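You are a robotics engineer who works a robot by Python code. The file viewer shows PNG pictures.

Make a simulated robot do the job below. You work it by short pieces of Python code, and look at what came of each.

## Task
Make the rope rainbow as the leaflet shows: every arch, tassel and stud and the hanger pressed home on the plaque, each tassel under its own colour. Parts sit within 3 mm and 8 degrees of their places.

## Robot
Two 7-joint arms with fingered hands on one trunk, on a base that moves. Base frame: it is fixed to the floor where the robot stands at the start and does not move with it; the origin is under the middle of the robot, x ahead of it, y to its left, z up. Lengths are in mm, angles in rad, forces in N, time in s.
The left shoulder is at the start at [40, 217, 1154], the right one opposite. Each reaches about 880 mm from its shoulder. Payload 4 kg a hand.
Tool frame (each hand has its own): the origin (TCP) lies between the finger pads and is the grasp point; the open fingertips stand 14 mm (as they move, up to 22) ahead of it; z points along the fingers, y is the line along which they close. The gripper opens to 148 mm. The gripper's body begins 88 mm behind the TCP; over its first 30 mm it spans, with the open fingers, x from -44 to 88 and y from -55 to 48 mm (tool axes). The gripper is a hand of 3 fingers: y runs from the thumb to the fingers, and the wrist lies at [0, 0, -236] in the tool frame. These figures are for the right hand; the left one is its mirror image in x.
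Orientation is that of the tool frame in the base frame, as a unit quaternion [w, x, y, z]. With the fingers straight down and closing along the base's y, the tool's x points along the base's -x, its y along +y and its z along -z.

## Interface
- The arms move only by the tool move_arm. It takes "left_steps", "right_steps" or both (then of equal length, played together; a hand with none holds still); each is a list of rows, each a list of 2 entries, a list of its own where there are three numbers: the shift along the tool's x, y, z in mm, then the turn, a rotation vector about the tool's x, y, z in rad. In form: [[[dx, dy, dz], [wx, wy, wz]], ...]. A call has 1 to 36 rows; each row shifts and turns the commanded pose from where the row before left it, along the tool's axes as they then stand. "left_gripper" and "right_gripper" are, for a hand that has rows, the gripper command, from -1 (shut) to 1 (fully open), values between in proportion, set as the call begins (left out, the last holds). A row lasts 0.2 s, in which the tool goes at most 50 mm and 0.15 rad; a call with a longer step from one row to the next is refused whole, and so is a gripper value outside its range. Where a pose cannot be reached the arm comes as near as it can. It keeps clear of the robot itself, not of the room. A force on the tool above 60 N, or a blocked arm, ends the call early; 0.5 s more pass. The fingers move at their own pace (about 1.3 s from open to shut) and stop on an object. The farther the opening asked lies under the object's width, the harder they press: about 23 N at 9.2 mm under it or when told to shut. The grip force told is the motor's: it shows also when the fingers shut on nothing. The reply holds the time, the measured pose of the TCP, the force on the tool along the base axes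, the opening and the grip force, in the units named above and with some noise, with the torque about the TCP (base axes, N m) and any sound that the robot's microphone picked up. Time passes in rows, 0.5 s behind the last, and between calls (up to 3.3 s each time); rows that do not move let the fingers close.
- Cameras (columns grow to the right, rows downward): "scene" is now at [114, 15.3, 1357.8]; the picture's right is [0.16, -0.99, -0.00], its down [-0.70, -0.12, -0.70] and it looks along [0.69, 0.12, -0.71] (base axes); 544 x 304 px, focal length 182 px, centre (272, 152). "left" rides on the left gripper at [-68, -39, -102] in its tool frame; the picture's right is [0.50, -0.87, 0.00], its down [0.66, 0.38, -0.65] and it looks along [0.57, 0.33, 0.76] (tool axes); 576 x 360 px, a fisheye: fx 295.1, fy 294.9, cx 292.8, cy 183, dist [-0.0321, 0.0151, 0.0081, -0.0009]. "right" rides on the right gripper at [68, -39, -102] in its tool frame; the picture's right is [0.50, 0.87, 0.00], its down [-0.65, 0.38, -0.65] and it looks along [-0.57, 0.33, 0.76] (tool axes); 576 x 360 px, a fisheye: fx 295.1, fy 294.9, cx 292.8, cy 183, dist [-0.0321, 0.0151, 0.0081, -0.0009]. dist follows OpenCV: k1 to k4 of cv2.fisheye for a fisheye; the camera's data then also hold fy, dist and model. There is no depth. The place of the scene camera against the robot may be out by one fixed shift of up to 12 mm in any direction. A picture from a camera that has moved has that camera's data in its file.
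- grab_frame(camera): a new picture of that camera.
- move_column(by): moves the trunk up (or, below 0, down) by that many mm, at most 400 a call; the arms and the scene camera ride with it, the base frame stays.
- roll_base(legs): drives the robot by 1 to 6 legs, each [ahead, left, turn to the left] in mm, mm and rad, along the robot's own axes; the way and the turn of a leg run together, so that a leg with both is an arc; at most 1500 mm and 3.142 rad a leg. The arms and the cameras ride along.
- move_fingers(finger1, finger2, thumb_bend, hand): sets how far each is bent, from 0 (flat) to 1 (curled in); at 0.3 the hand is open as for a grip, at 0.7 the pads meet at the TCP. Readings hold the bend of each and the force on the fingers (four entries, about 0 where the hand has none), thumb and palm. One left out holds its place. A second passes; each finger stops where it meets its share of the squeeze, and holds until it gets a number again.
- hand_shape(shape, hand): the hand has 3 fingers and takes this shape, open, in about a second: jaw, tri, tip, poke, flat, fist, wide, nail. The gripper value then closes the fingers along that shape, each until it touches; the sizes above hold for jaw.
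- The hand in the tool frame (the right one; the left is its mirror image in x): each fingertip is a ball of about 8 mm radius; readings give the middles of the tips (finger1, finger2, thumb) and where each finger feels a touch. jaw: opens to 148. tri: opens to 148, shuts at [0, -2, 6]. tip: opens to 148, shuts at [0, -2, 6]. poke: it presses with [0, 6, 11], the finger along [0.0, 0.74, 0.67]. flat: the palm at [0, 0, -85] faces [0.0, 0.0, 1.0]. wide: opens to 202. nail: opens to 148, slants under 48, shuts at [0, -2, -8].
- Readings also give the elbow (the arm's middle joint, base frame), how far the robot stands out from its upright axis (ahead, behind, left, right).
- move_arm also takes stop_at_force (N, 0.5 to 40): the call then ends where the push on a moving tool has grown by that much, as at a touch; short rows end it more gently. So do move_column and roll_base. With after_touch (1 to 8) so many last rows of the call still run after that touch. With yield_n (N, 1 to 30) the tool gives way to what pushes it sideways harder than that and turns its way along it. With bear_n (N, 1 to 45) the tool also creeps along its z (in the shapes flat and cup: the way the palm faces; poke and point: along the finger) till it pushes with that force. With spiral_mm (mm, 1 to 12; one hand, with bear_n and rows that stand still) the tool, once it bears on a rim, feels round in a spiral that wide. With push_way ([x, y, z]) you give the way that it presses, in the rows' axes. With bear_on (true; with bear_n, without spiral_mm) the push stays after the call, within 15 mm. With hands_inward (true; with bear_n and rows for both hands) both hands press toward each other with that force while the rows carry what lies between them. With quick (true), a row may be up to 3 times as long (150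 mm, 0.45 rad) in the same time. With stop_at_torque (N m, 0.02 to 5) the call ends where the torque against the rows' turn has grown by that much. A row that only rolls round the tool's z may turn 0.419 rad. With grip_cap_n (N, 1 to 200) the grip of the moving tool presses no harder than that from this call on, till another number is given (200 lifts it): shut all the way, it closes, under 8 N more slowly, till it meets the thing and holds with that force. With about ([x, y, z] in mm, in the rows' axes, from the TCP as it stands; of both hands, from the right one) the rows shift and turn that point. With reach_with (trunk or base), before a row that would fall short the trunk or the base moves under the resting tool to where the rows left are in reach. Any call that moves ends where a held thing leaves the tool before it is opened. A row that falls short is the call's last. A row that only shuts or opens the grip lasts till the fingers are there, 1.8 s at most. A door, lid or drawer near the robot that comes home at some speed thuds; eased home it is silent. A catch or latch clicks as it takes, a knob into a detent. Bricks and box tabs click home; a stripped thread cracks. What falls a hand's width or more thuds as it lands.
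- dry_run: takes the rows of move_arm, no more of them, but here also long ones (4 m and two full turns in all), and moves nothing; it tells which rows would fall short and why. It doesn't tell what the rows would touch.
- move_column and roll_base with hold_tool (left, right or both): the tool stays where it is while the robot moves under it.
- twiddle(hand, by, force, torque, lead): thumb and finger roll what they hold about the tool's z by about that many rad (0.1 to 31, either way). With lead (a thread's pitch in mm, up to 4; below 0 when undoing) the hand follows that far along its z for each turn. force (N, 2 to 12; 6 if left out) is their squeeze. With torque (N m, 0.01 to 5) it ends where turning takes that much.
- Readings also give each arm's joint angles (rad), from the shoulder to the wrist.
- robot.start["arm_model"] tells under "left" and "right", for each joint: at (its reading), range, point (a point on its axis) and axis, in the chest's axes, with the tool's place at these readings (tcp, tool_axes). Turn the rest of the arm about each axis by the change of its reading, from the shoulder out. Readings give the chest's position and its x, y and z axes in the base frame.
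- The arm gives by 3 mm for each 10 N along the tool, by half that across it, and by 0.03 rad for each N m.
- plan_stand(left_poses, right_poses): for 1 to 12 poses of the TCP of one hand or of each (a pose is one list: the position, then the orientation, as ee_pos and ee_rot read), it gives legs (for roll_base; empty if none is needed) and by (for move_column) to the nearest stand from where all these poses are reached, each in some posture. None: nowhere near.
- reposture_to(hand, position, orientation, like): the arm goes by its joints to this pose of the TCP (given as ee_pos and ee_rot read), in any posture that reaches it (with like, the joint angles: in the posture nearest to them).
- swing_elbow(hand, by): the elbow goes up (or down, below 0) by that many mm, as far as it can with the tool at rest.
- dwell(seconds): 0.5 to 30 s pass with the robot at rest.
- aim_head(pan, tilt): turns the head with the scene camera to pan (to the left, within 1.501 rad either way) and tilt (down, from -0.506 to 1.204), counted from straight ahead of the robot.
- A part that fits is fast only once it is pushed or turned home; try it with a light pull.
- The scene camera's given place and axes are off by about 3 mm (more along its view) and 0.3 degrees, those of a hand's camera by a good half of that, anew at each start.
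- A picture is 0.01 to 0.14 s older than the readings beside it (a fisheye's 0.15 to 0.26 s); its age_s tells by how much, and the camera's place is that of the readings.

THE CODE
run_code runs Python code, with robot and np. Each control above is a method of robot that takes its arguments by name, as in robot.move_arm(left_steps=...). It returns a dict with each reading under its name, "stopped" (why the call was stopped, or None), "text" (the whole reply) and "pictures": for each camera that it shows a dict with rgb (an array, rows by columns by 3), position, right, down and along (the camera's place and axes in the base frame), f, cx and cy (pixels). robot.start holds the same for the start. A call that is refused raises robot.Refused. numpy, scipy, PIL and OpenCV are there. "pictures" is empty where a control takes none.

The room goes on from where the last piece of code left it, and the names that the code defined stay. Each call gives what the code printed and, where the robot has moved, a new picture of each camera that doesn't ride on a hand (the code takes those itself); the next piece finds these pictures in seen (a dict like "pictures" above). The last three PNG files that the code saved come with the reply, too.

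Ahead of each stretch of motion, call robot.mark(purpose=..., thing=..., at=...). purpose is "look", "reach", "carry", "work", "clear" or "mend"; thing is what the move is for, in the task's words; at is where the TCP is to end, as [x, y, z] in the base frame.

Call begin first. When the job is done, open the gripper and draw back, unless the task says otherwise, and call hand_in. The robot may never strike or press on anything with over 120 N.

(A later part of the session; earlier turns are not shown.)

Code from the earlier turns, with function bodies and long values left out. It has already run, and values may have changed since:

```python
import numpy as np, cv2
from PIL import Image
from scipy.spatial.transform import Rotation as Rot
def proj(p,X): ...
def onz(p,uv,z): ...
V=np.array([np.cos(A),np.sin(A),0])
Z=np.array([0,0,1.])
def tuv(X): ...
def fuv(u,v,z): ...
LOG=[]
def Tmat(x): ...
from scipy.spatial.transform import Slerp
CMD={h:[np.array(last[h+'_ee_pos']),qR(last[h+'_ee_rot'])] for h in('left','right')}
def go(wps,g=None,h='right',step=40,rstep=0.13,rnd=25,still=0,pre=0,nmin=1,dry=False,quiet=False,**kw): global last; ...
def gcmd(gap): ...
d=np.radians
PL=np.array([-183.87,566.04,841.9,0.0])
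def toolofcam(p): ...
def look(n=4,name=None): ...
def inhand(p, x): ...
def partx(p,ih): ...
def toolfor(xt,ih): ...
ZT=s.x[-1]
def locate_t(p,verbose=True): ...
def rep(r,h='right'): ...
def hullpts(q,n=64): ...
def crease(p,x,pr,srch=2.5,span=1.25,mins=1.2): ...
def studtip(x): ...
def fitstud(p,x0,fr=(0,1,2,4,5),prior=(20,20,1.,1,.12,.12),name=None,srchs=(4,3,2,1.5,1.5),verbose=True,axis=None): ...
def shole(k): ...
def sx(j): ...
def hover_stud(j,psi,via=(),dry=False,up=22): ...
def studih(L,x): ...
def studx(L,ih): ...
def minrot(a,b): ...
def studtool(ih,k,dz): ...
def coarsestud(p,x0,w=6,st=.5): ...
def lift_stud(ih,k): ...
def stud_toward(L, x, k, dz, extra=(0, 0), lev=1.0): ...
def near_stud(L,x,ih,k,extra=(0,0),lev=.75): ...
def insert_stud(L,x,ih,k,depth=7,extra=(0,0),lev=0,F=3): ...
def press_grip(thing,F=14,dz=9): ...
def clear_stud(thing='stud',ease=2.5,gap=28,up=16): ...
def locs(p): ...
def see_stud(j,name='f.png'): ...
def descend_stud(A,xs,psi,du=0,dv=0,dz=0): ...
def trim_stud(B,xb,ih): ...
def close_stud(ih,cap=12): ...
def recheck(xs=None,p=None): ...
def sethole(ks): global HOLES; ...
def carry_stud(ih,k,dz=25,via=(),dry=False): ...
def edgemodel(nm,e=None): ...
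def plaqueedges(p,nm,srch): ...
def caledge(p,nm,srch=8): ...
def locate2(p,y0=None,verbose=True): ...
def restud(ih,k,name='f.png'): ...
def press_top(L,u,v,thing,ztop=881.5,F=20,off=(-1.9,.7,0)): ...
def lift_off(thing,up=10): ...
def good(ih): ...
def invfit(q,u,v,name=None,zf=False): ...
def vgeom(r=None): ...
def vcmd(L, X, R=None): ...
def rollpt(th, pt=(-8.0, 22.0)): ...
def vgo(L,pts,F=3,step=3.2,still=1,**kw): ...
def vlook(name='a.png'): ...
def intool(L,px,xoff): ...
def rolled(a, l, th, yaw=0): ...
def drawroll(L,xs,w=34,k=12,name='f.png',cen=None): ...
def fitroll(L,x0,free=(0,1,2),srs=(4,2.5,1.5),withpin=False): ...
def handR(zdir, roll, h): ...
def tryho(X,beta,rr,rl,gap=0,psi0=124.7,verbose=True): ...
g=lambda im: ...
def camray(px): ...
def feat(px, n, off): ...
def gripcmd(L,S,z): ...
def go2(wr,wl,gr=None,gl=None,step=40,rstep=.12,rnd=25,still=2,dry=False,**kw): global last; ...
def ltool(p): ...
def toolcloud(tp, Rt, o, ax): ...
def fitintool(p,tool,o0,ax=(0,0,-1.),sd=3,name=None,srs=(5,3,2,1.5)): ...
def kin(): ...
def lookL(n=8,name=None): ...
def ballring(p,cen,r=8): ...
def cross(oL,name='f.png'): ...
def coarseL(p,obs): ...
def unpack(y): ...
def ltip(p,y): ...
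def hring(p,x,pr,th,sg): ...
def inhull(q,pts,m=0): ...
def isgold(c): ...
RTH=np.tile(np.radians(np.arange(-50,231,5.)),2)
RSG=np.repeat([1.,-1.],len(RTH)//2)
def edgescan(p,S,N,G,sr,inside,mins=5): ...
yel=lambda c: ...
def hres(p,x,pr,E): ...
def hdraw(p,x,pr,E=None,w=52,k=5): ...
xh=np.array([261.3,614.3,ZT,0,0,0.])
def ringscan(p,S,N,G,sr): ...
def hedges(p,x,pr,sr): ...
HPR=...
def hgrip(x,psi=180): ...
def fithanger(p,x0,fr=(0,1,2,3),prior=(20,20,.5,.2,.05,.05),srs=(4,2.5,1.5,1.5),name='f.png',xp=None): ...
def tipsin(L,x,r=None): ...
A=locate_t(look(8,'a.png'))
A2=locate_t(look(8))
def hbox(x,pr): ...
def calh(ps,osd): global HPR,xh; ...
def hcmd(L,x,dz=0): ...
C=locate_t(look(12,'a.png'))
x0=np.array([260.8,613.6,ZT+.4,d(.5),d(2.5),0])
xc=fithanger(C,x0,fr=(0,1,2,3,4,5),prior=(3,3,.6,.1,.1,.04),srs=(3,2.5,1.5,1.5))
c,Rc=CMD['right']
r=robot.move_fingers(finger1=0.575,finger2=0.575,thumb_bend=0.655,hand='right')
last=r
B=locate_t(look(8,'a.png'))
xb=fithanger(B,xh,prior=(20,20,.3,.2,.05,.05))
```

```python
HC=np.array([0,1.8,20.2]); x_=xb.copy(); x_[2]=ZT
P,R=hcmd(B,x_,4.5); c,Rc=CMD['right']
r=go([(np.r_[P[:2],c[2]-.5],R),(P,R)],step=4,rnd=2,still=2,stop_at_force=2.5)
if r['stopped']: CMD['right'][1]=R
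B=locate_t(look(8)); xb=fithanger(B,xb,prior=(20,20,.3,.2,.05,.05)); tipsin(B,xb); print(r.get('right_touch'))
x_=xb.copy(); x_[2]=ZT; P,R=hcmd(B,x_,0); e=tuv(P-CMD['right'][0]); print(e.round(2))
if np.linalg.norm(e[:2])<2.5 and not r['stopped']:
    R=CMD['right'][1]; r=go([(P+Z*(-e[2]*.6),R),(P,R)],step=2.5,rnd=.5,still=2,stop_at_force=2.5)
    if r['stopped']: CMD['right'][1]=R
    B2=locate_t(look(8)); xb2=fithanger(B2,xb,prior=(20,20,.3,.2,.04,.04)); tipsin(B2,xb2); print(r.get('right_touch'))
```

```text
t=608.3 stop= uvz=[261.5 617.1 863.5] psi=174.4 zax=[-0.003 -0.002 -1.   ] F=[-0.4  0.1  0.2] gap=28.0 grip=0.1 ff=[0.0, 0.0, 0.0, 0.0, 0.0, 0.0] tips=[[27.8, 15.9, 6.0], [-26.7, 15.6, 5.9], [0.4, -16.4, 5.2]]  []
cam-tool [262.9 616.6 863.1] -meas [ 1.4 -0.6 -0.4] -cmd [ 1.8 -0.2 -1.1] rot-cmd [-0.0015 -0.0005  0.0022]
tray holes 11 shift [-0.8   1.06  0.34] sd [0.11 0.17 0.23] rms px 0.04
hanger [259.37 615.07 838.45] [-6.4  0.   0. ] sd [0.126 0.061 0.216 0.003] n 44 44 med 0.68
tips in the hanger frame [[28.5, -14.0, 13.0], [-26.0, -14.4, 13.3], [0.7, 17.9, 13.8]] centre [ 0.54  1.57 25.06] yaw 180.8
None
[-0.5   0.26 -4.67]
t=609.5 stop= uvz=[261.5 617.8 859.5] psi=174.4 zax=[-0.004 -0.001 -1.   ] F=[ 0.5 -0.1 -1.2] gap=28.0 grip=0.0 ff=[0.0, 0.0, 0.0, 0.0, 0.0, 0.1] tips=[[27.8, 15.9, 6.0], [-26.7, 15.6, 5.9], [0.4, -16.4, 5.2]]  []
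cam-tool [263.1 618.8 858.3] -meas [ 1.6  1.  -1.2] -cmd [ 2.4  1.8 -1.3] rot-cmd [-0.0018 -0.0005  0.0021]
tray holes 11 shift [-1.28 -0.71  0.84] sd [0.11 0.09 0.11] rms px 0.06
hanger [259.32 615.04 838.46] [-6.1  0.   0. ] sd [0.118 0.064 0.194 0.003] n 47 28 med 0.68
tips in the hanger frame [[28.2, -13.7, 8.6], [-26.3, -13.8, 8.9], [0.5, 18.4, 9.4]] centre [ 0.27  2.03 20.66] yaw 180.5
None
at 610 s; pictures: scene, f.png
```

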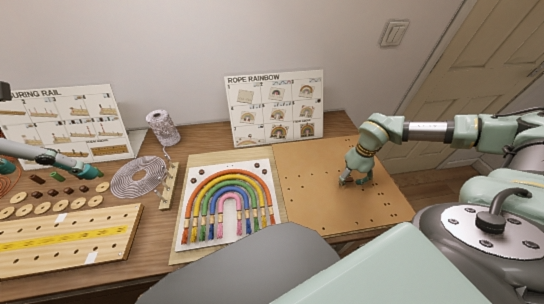

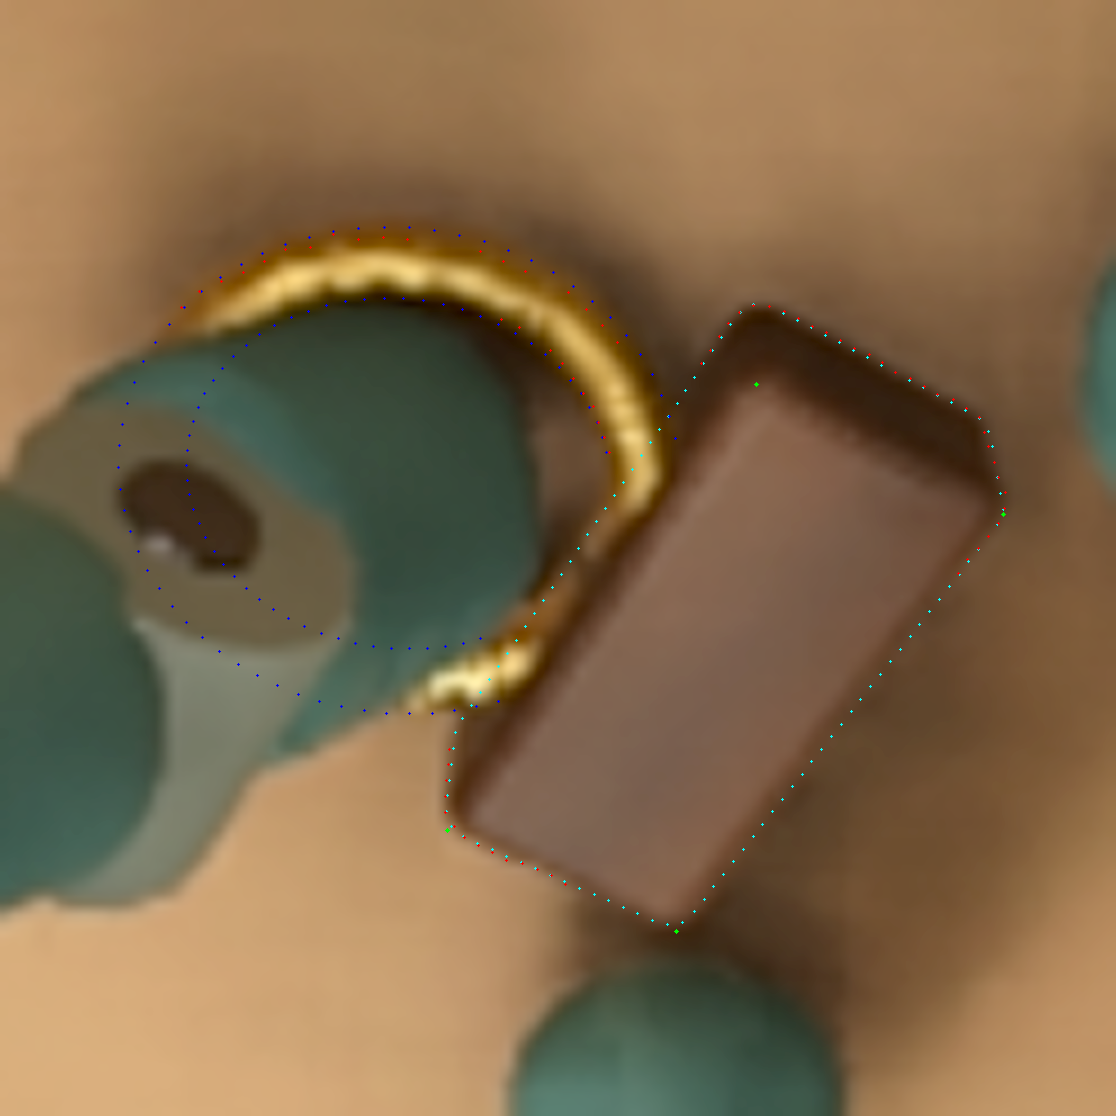

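```python
c,Rc=CMD['right']
r=go([(c-Z*.4,Rc)],g=-1,grip_cap_n=7,still=5); print(r['right_bend'],r.get('right_touch'),r['right_shape'])
C=locate_t(look(12,'a.png'))
xc=fithanger(C,xb2,fr=(0,1,2,3,4,5),prior=(3,3,.6,.1,.1,.04),srs=(4,2.5,1.5,1.5)); tipsin(C,xc)
```

```text
t=611.5 stop= uvz=[261.2 617.4 859. ] psi=174.4 zax=[-0.004 -0.001 -1.   ] F=[0.6 0.3 0.2] gap=23.8 grip=7.3 ff=[5.4, 5.9, 0.0, 0.1, 5.5, 0.0] tips=[[22.3, 12.9, 5.6], [-22.3, 13.4, 5.2], [-0.7, -11.0, 5.3]]  []
[0.61, 0.61, 0.67] [[16.7, 11.0, 5.9], [-17.2, 10.0, 4.6], [0.4, -5.9, 4.3]] jaw
cam-tool [262.7 618.4 857.8] -meas [ 1.5  1.  -1.2] -cmd [ 2.   1.4 -1.4] rot-cmd [-0.0017 -0.0003  0.0026]
tray holes 11 shift [-0.98 -0.61  0.6 ] sd [0.11 0.13 0.13] rms px 0.07
hanger [259.61 614.06 839.24] [-6.7 -3.1  0.6] sd [0.183 0.081 0.264 0.004 0.01  0.009] n 34 45 med 0.61
tips in the hanger frame [[22.2, -10.2, 7.2], [-22.4, -11.6, 7.1], [-1.3, 13.2, 8.5]] centre [-0.47  1.62 19.24] yaw 181.2
at 612 s; pictures: scene, a.png, f.png
```

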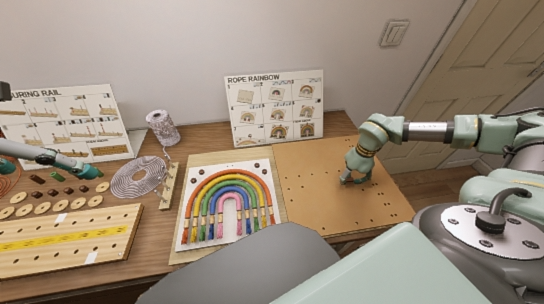

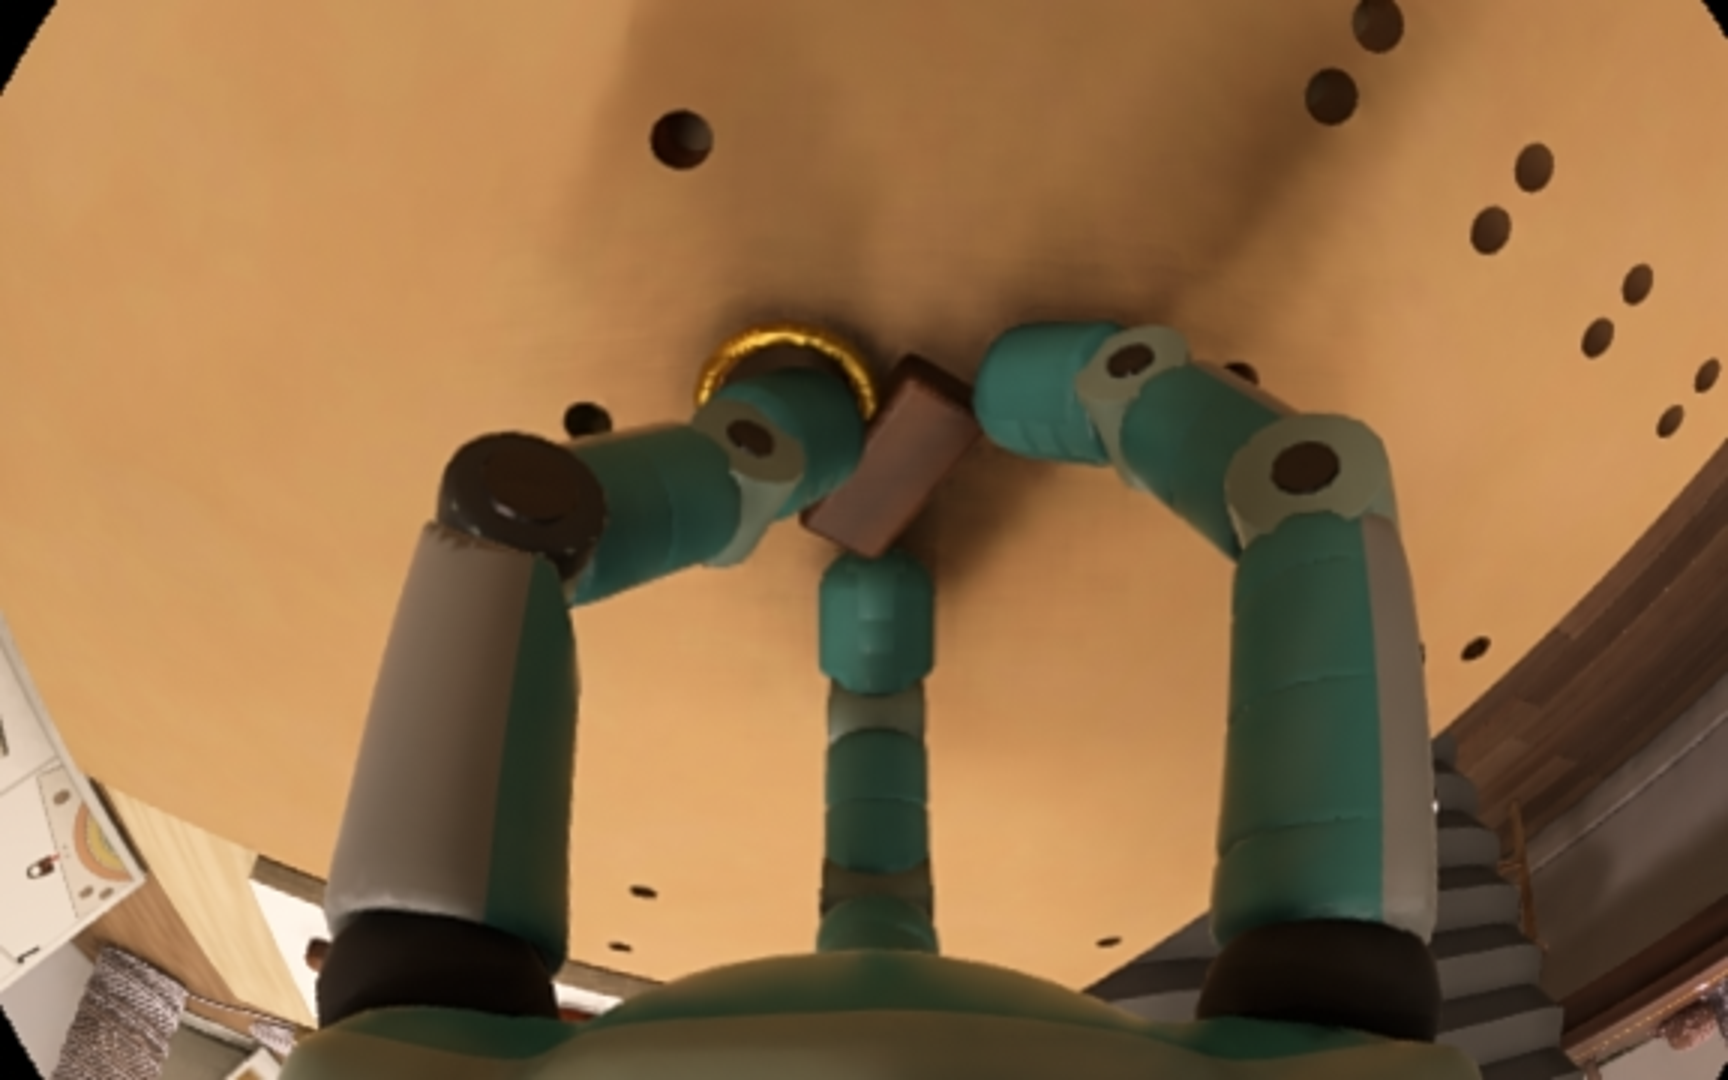

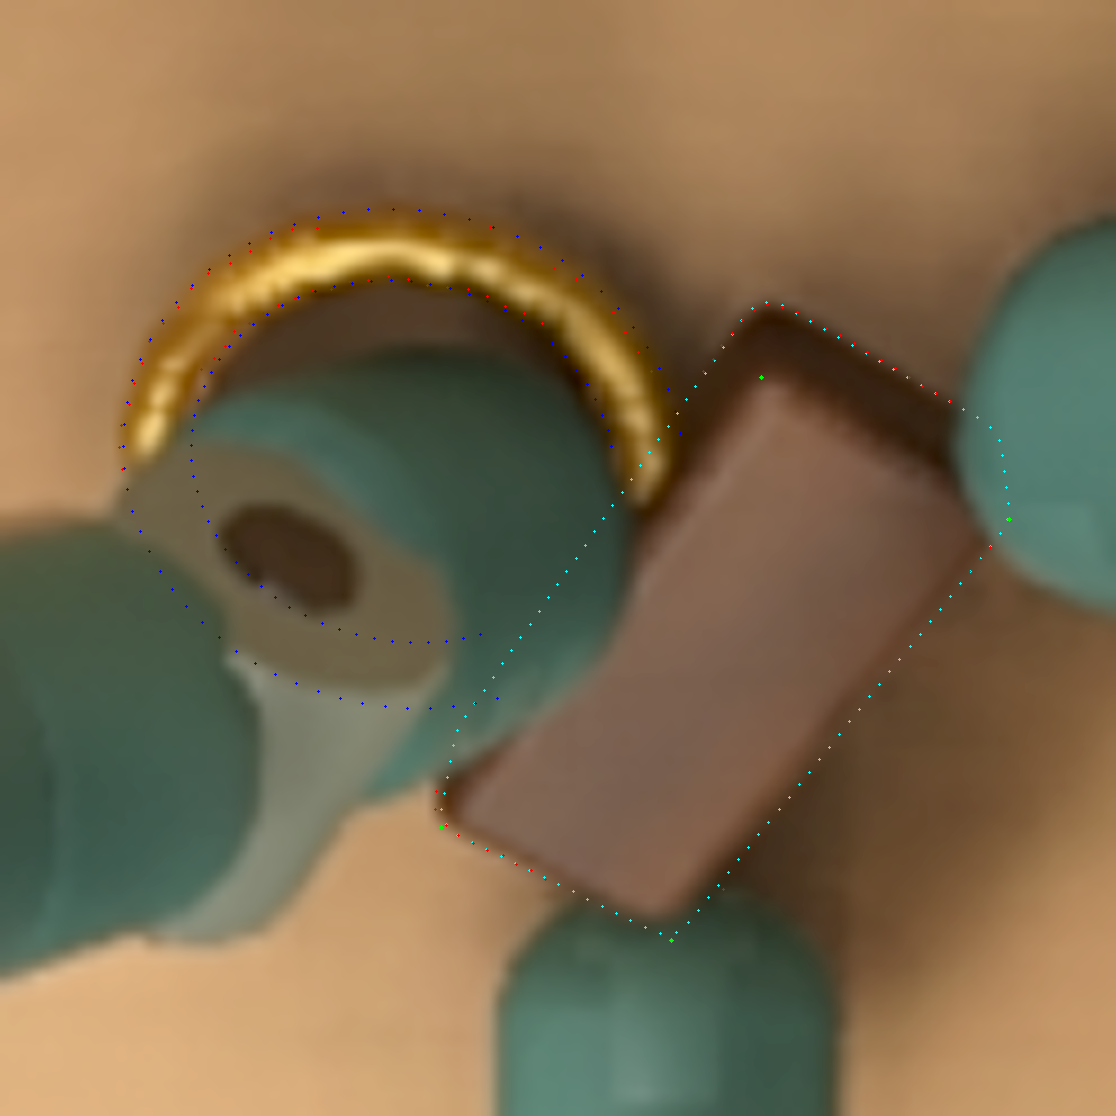

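```python
x_=xb2.copy(); x_[:2]=[259.5,614.3]; x_[2]=ZT; IHH=inhand(C,x_)
xT=np.array([PL[0],PL[1]+188,PL[2],0,0,0.]); PT,RT=toolfor(xT,IHH)
c,Rc=CMD['right']; robot.mark(purpose='carry',thing='hanger',at=PT.tolist())
r=go([(c+Z*17,Rc)],step=5,stop_at_force=5); print(r.get('right_touch'))
if r['stopped']: CMD['right'][1]=Rc
C2=locate_t(look(12,'a.png')); x0=partx(C2,IHH)
xc2=fithanger(C2,x0,fr=(0,1,2,3,4,5),prior=(3,3,1,.1,.1,.06),srs=(3,2.5,1.5,1.5)); print('vs expected',(xc2-x0)[:3].round(2),np.degrees((xc2-x0)[3:]).round(1))
```

```text
t=612.9 stop= uvz=[262.1 618.1 874.7] psi=174.4 zax=[-0.004 -0.001 -1.   ] F=[-0.7 -0.7  0. ] gap=24.5 grip=7.0 ff=[5.5, 5.5, 0.0, 0.0, 5.7, 0.0] tips=[[22.7, 11.9, 4.8], [-22.3, 13.4, 5.2], [-0.7, -11.0, 5.3]]  []
[[16.9, 10.7, 5.0], [-16.8, 10.5, 5.2], [-0.2, -6.0, 5.3]]
cam-tool [261.8 617.9 875.6] -meas [-0.3 -0.3  0.9] -cmd [ 1.1  0.9 -0.5] rot-cmd [-0.0021  0.0013  0.0019]
tray holes 15 shift [-0.34  0.73 -2.34] sd [0.11 0.1  0.11] rms px 0.07
hanger [259.16 615.12 853.35] [-6.7 -2.9 -1.1] sd [0.205 0.101 0.297 0.006 0.012 0.007] n 46 54 med 0.5
vs expected [-0.25 -0.08 -0.05] [-0.6 -2.9 -1.1]
at 613 s; pictures: scene, a.png, f.png
```

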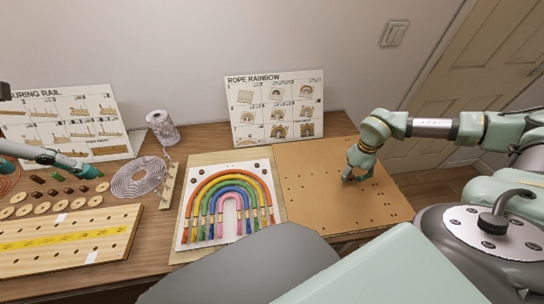

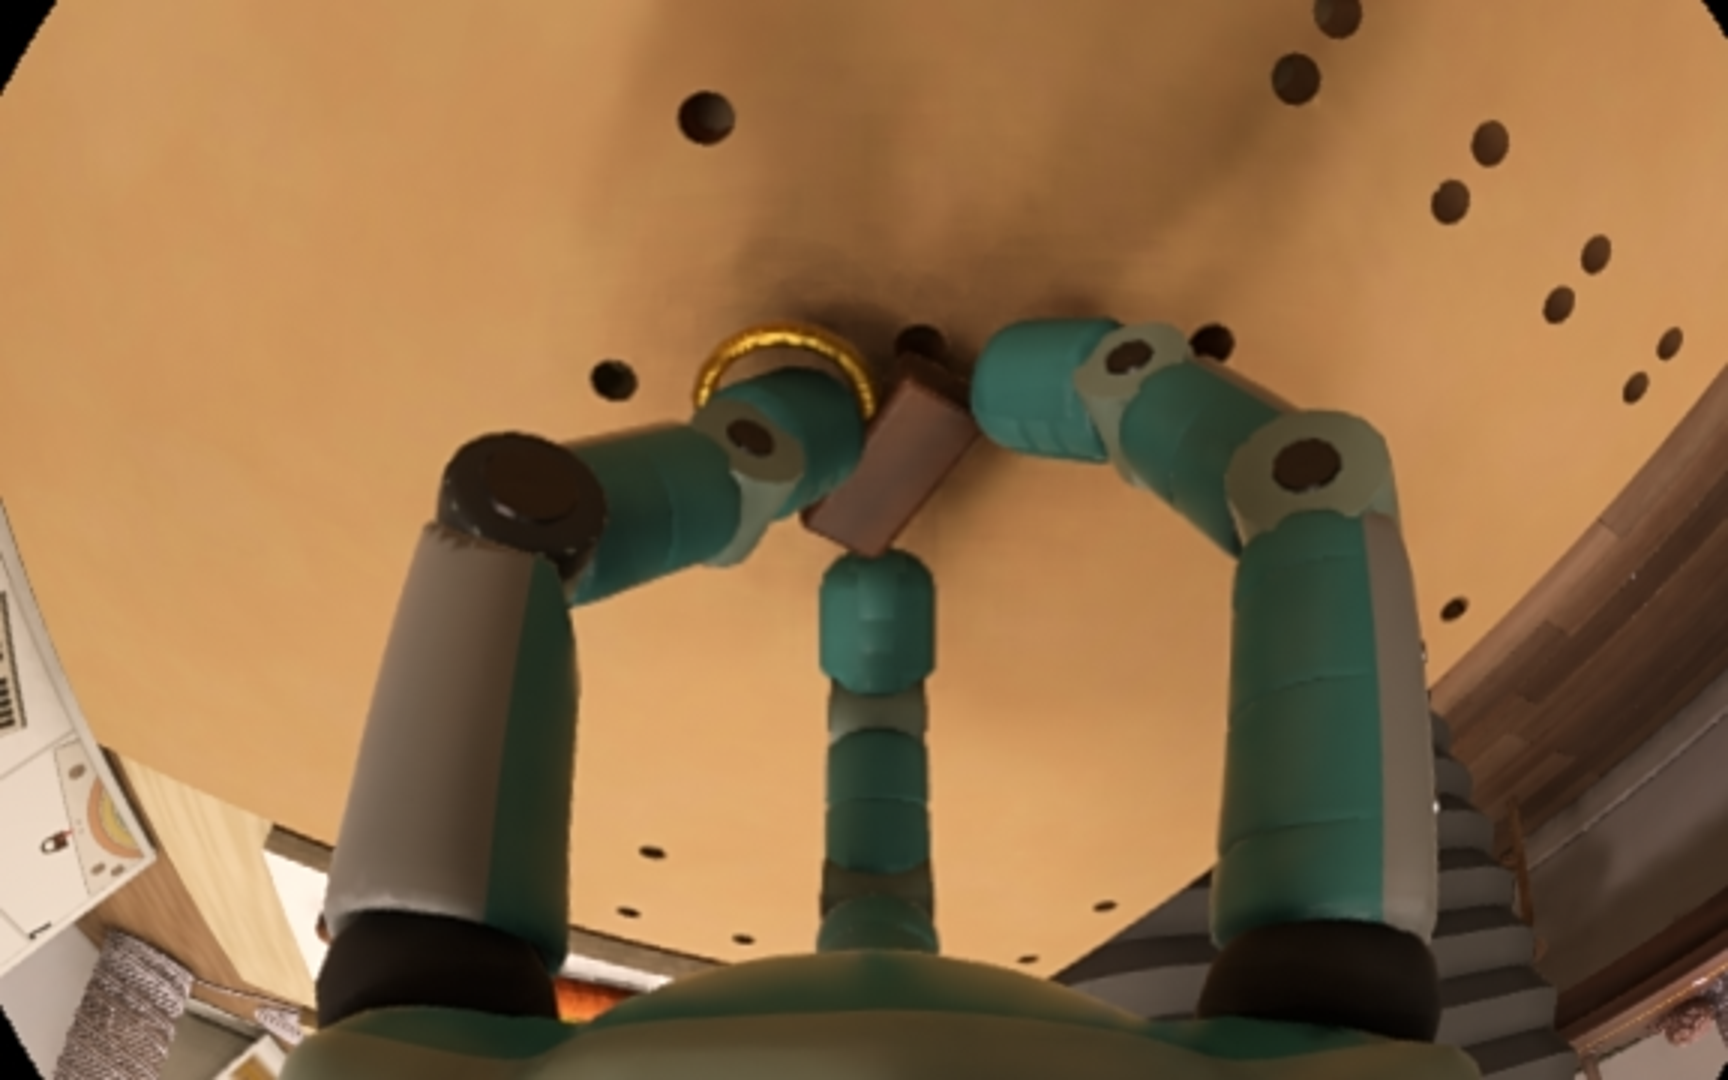

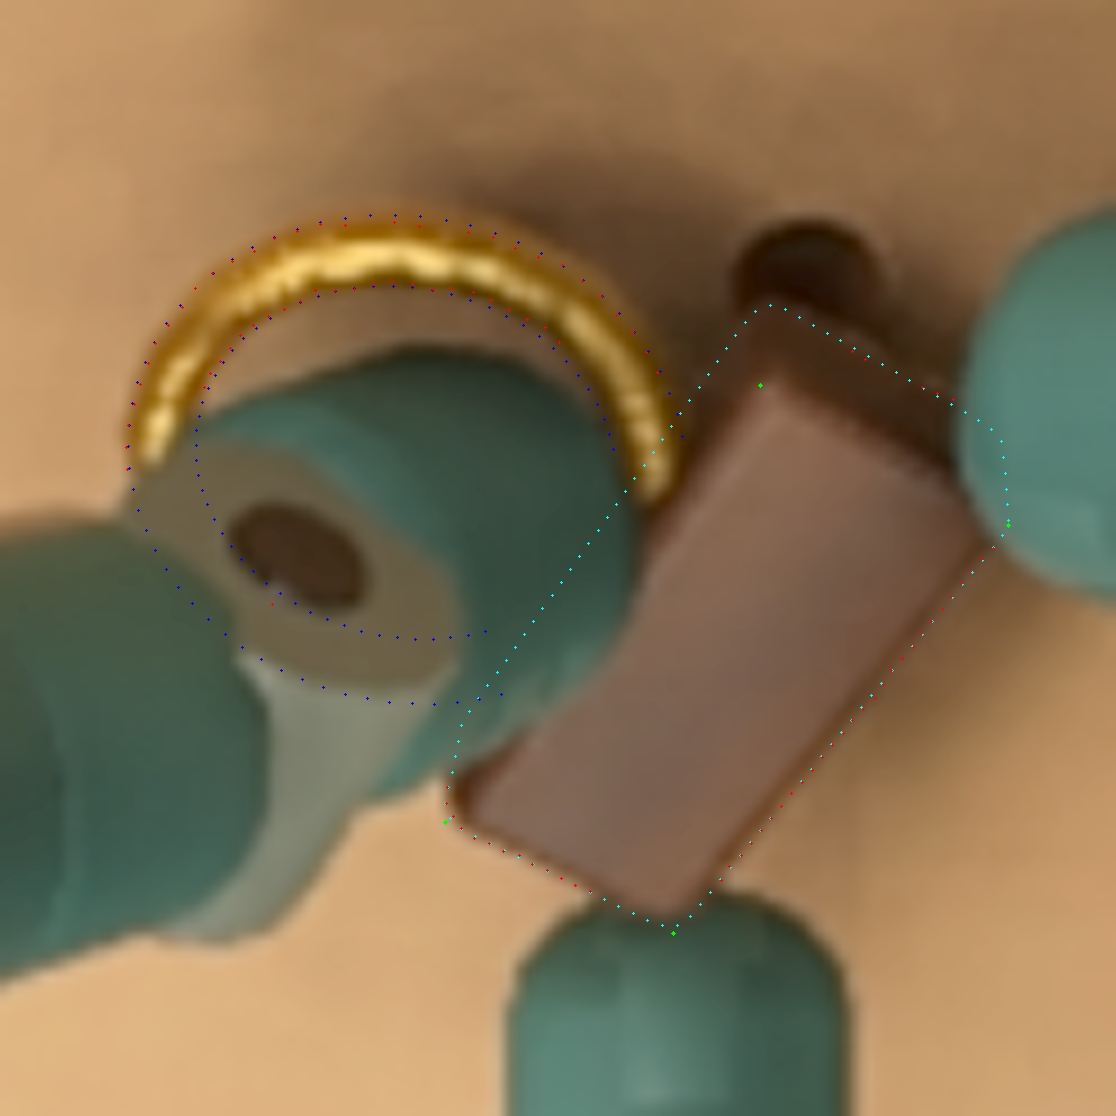

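```python
Rh,o=Tmat(xc2); cpx=proj(C2,(o+Rh@[0,9,6])[None])[0].astype(int)-62
print('tray hole',tuv(onz(C2,cpx+np.array([808,285])/9-.5,ZT)[0]).round(1))
x_=xc2.copy(); x_[4:]=x0[4:]+(xc2-x0)[4:]*.3; IHH=inhand(C2,x_); PT,RT=toolfor(xT,IHH)
c,Rc=CMD['right']; sl=Slerp([0,1],Rot.from_matrix([Rc,RT]))
r=go([(c+fuv(-12,5,24),Rc),(PT+fuv(25,-2,41),RT),(PT+Z*33,RT),(PT+Z*24,RT)],step=30,rnd=18,still=3); print(r.get('right_touch'))
La=locate2(look(10,'a.png'),y0=np.zeros(6)); x0=partx(La,IHH)
xA=fithanger(La,x0,fr=(0,1,2,3,4,5),prior=(3,3,1,.1,.06,.06),srs=(3,2.5,1.5,1.5)); print('vs expected',(xA-x0)[:3].round(2),np.degrees((xA-x0)[3:]).round(1),'off',(xA-xT)[:3].round(2))
```

```text
tray hole [271.1 615.  838.6]
t=617.8 stop= uvz=[-183.4  757.8  882.5] psi=181.0 zax=[-0.001  0.014 -1.   ] F=[ 0.7 -0.5 -0.3] gap=22.9 grip=6.6 ff=[5.1, 6.1, 0.1, 0.0, 5.7, 0.0] tips=[[21.4, 12.1, 5.2], [-21.7, 12.8, 6.2], [-0.7, -11.0, 5.3]]  []
[[16.8, 12.3, 5.0], [-17.2, 10.0, 5.9], [-0.4, -5.6, 6.5]]
cam-tool [-182.3  758.8  882.3] -meas [ 1.   1.  -0.2] -cmd [-0.6  1.3 -3.4] rot-cmd [ 0.003  -0.0051 -0.0018]
locate2 holes 0 arch [50, 95, 239, 306, 324] edges [21, 4] shift [-0.28  3.07  0.58] rot [-0.0004  0.0002  0.0033] sd [0.19 0.31 0.28]
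hanger [-184.24  757.69  862.77] [-0.  -4.5 -0.3] sd [0.155 0.086 0.235 0.004 0.009 0.008] n 59 56 med 0.63
vs expected [ 0.3  -0.48 -0.31] [-0.1 -4.7 -0. ] off [-0.37  3.65 20.87]
at 618 s; pictures: scene, a.png, f.png
```

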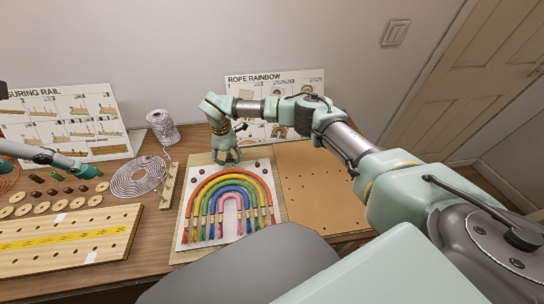

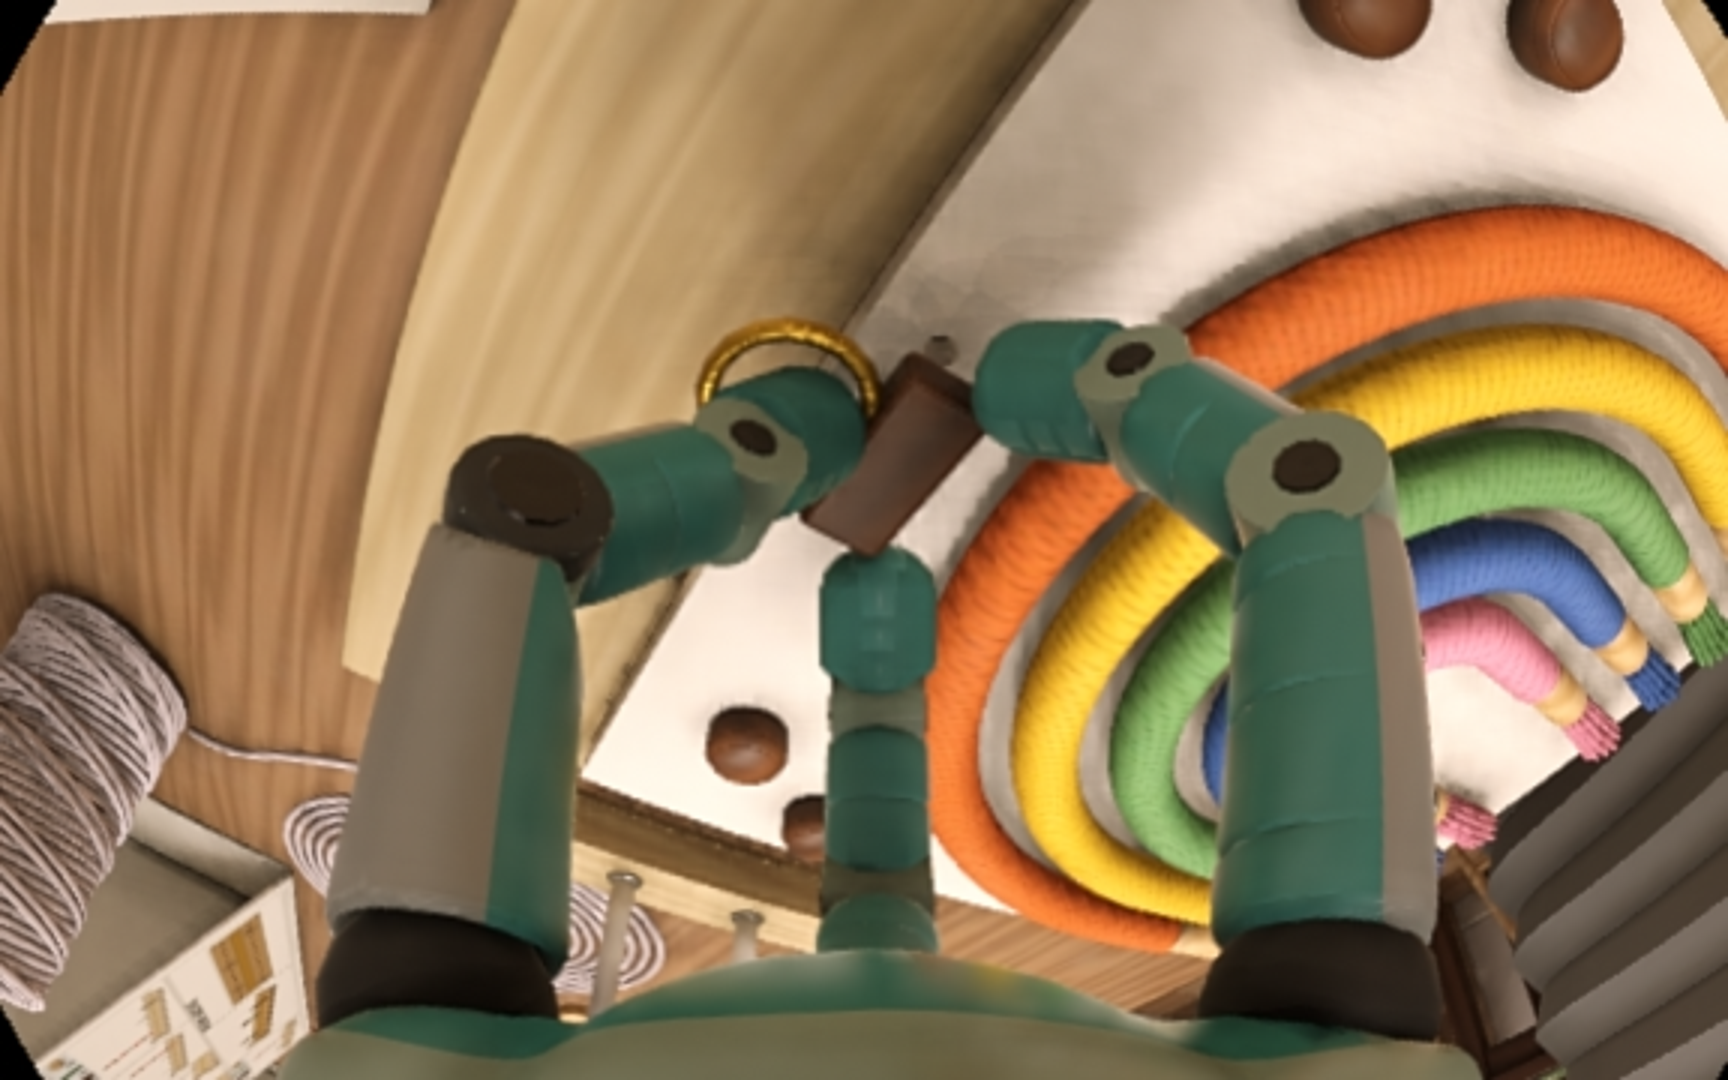

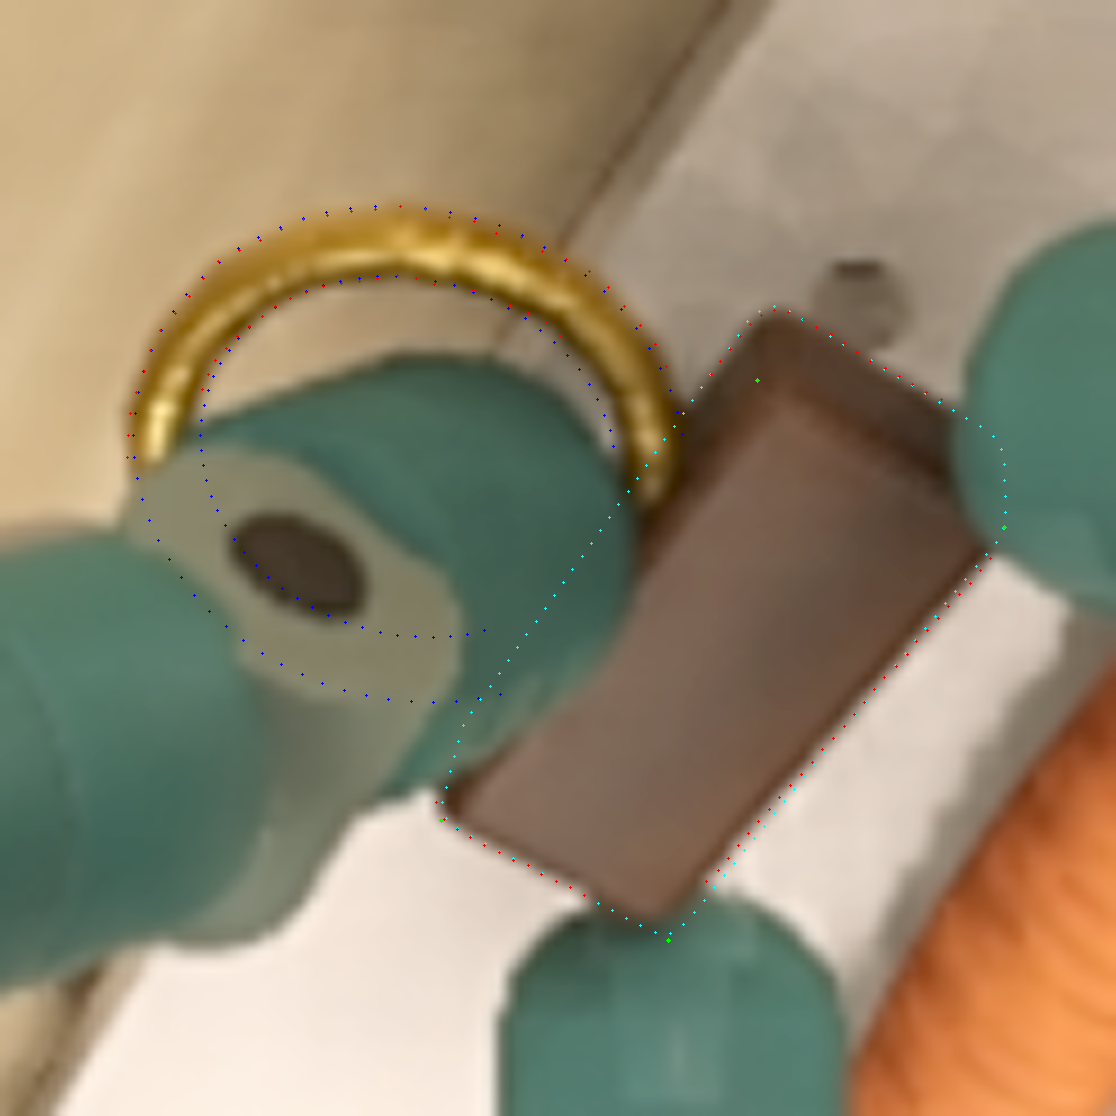

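```python
Rh,o=Tmat(xA); cpx=proj(La,(o+Rh@[0,9,6])[None])[0].astype(int)-62
print('hole seen',tuv(onz(La,cpx+np.array([860,305])/9-.5,PL[2])[0]).round(2),'model',PL[0]+10,PL[1]+188)
def hpins(x):
    Rh,o=Tmat(x); return tuv(o+np.array([[-10,0,-10],[10,0,-10.]])@Rh.T)-np.array([[PL[0]-10,PL[1]+188,PL[2]],[PL[0]+10,PL[1]+188,PL[2]]])
print(hpins(xA).round(2))
# the same fit on the earlier pictures of the resting hanger, to learn the fit's own bias in pitch
for nm,L,x in (('B',B,xb),('B2',B2,xb2),('A',A,xh),('A2',A2,xh)):
    print(nm,end=' '); fithanger(L,x,fr=(0,1,2,3,4,5),prior=(3,3,1,.1,.06,.06),srs=(2.5,1.5,1.5),name=None)
ims=[]
for L in (C,C2,La):
    im=cv2.resize(L['rgb'][100:195,222:337],None,fx=5.5,fy=5.5,interpolation=cv2.INTER_CUBIC); im=(255*(im/255.)**.7).astype(np.uint8)
    for e in hullpts(proj(C2,hbox(xc2,HPR)),110)[0]: cv2.circle(im,tuple(((e-[222,100]+.5)*5.5).astype(int)),1,(0,255,255),-1)
    for e in hring(C2,xc2,HPR,RTH,RSG)[0]: cv2.circle(im,tuple(((e-[222,100]+.5)*5.5).astype(int)),1,(0,0,255),-1)
    ims.append(im)
Image.fromarray(np.hstack(ims)).save('f.png')
```

```text
hole seen [-174.1   754.25  841.9 ] model -173.87 754.04
[[-0.31  2.86 10.84]
 [-0.32  2.86 10.95]]
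B hanger [259.08 615.02 838.05] [-6.4  0.3  1. ] sd [0.179 0.093 0.273 0.003 0.009 0.009] n 44 42 med 0.49
B2 hanger [259.61 615.37 838.74] [-5.9  2.1 -0.6] sd [0.222 0.124 0.334 0.004 0.01  0.008] n 47 29 med 0.62
A hanger [261.13 615.04 839.08] [ 0.1  0.8 -0.5] sd [0.166 0.099 0.275 0.003 0.007 0.006] n 69 63 med 0.52
A2 hanger [260.97 614.8  838.84] [ 0.7 -0.2  0.2] sd [0.171 0.081 0.281 0.003 0.007 0.009] n 69 56 med 0.58
at 618 s; pictures: f.png
```

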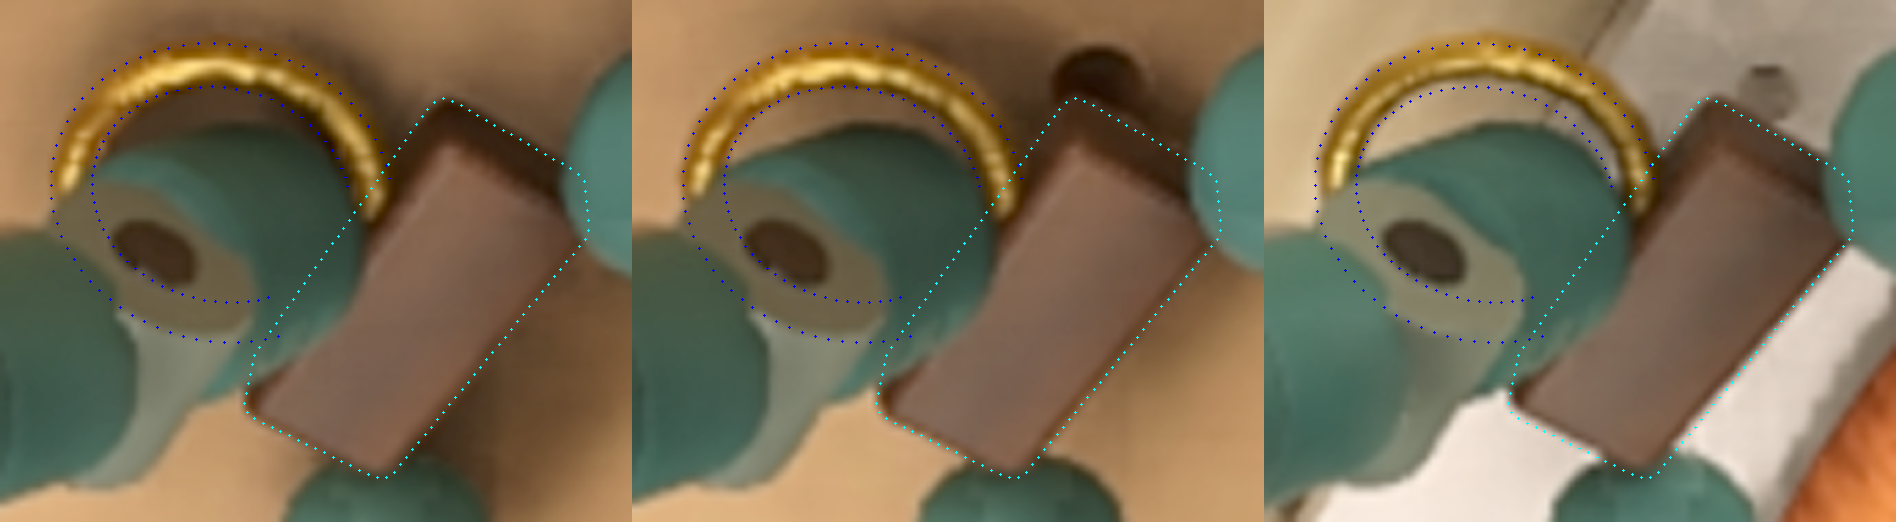

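```python
def htoward(L,x,dz,lev=1.,extra=(0,0)):
    R0,o0=Tmat(x); R1,_=Tmat(xT); dR=Rot.from_rotvec(Rot.from_matrix(R1@R0.T).as_rotvec()*lev).as_matrix(); tp,_=toolofcam(L); c,Rc=L['cmd']; pm=o0+R0@[0,0,-10.]
    return c+(fuv(xT[0]+extra[0],xT[1]+extra[1],xT[2]+dz)+dR@(tp-pm)-tp),dR@Rc
def rehang(ih,prior=(2,2,.5,.05,.04,.03)):
    L=locate2(look(10),y0=np.zeros(6)); x0=partx(L,ih); x=fithanger(L,x0,fr=(0,1,2,3,4,5),prior=prior,srs=(2.5,1.5,1.5))
    print('in-hand change',(x-x0)[:3].round(2),np.degrees((x-x0)[3:]).round(1),'pins off',hpins(x).round(2).tolist()); return L,x,inhand(L,x)
IHA=inhand(La,xA)
P,R=htoward(La,xA,2.6,lev=.9)
r=go([(P+Z*4,R),(P,R)],step=4.5,rstep=.04,rnd=2,stop_at_force=3,still=2); print(r.get('right_touch'))
if r['stopped']: CMD['right'][1]=R
Lb,xB,IHB=rehang(IHA)
```

```text
t=619.2 stop= uvz=[-180.3  751.5  874.3] psi=181.0 zax=[-0.01   0.087 -0.996] F=[ 0.3 -0.1  0.3] gap=23.0 grip=7.0 ff=[4.7, 6.2, 0.0, 0.0, 5.9, 0.0] tips=[[21.4, 12.1, 5.2], [-21.6, 11.7, 6.2], [-0.7, -11.0, 5.3]]  []
[[16.1, 11.9, 4.7], [-17.1, 9.2, 6.8], [-0.7, -6.0, 6.0]]
cam-tool [-181.7  753.1  874.1] -meas [-1.4  1.5 -0.2] -cmd [-0.4  0.5 -3.5] rot-cmd [ 0.0004 -0.0022 -0.0027]
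locate2 holes 0 arch [52, 98, 236, 284, 293] edges [32] shift [1.57 3.19 0.98] rot [ 0.0005 -0.0011  0.0046] sd [0.2  0.25 0.29]
hanger [-181.72  753.46  854.81] [-0.2 -1.2  0.8] sd [0.152 0.081 0.23  0.004 0.01  0.008] n 58 57 med 0.6
in-hand change [ 0.02 -0.01  0.16] [-0.2 -0.6  0.7] pins off [[2.01, -0.74, 3.06], [2.01, -0.82, 2.78]]
at 619 s; pictures: scene, f.png
```

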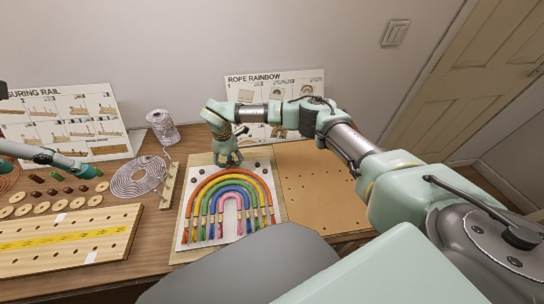

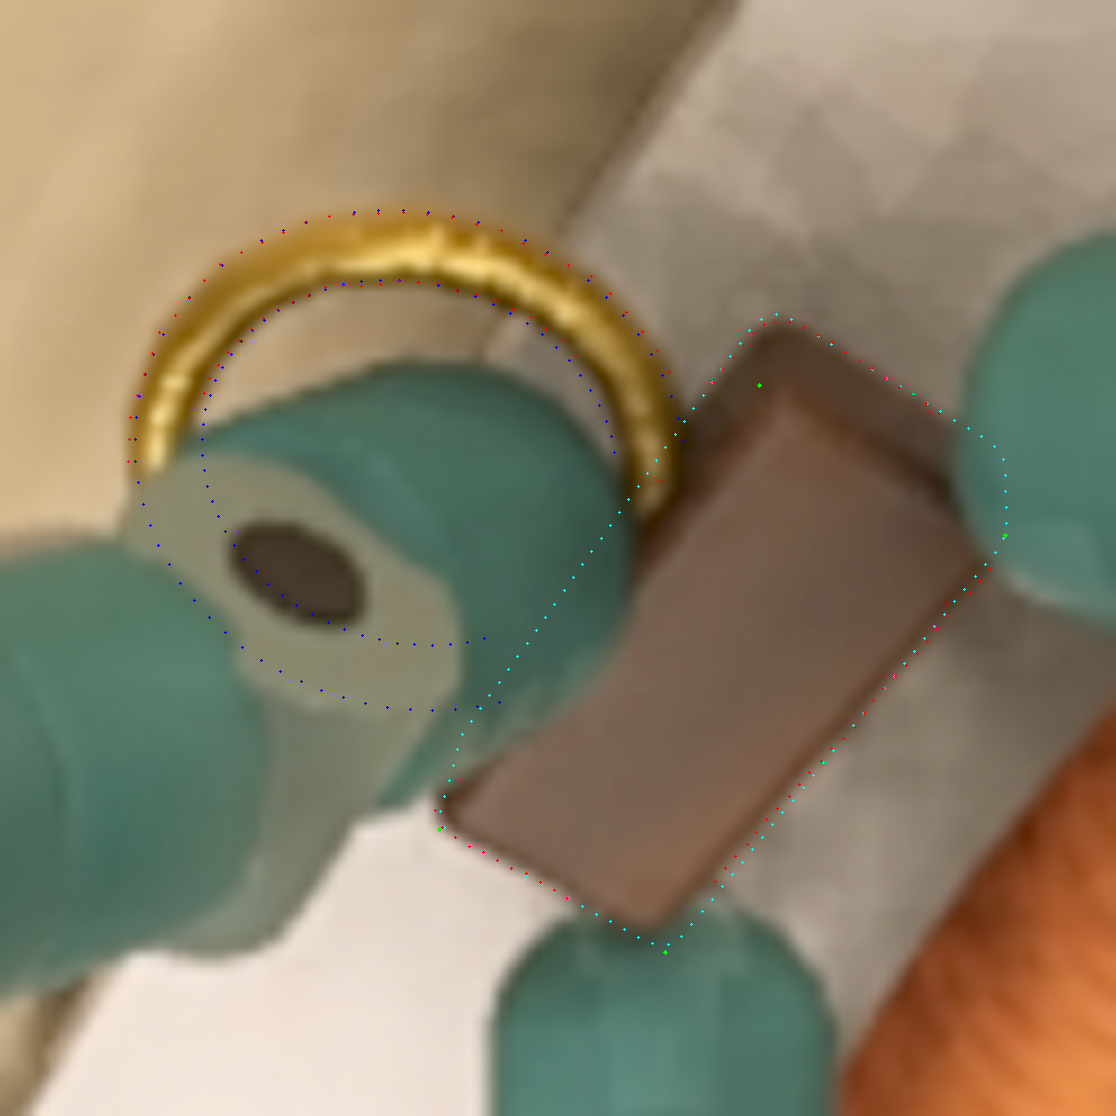

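```python
P,R=htoward(Lb,xB,1.8,lev=0,extra=(-.2,.2))
r=go([(P,R)],step=2.5,stop_at_force=2.5,still=1)
if r['stopped']: CMD['right'][1]=R
Lc,xC,IHC=rehang(IHB)
```

```text
t=620.3 stop= uvz=[-182.6  754.   874.2] psi=181.0 zax=[-0.01   0.084 -0.996] F=[ 0.3 -0.4  0.3] gap=22.3 grip=7.0 ff=[4.7, 6.3, 0.0, 0.1, 5.7, 0.0] tips=[[22.5, 11.9, 5.5], [-20.5, 13.7, 4.8], [-0.7, -11.0, 5.3]]  []
cam-tool [-182.9  753.6  874.8] -meas [-0.3 -0.4  0.6] -cmd [ 0.6  0.1 -1.8] rot-cmd [-0.0004 -0.005  -0.0022]
locate2 holes 0 arch [53, 91, 229, 282, 289] edges [34] shift [ 1.05  3.28 -0.51] rot [0.0002 0.0005 0.004 ] sd [0.18 0.25 0.27]
hanger [-183.3  754.6  853.8] [0.3 3.3 1.5] sd [0.17  0.069 0.249 0.003 0.007 0.008] n 59 54 med 0.41
in-hand change [ 0.23  0.49 -0.27] [0.5 4.5 0.8] pins off [[0.31, 1.07, 2.18], [0.3, 1.19, 1.66]]
at 620 s; pictures: scene, f.png
```

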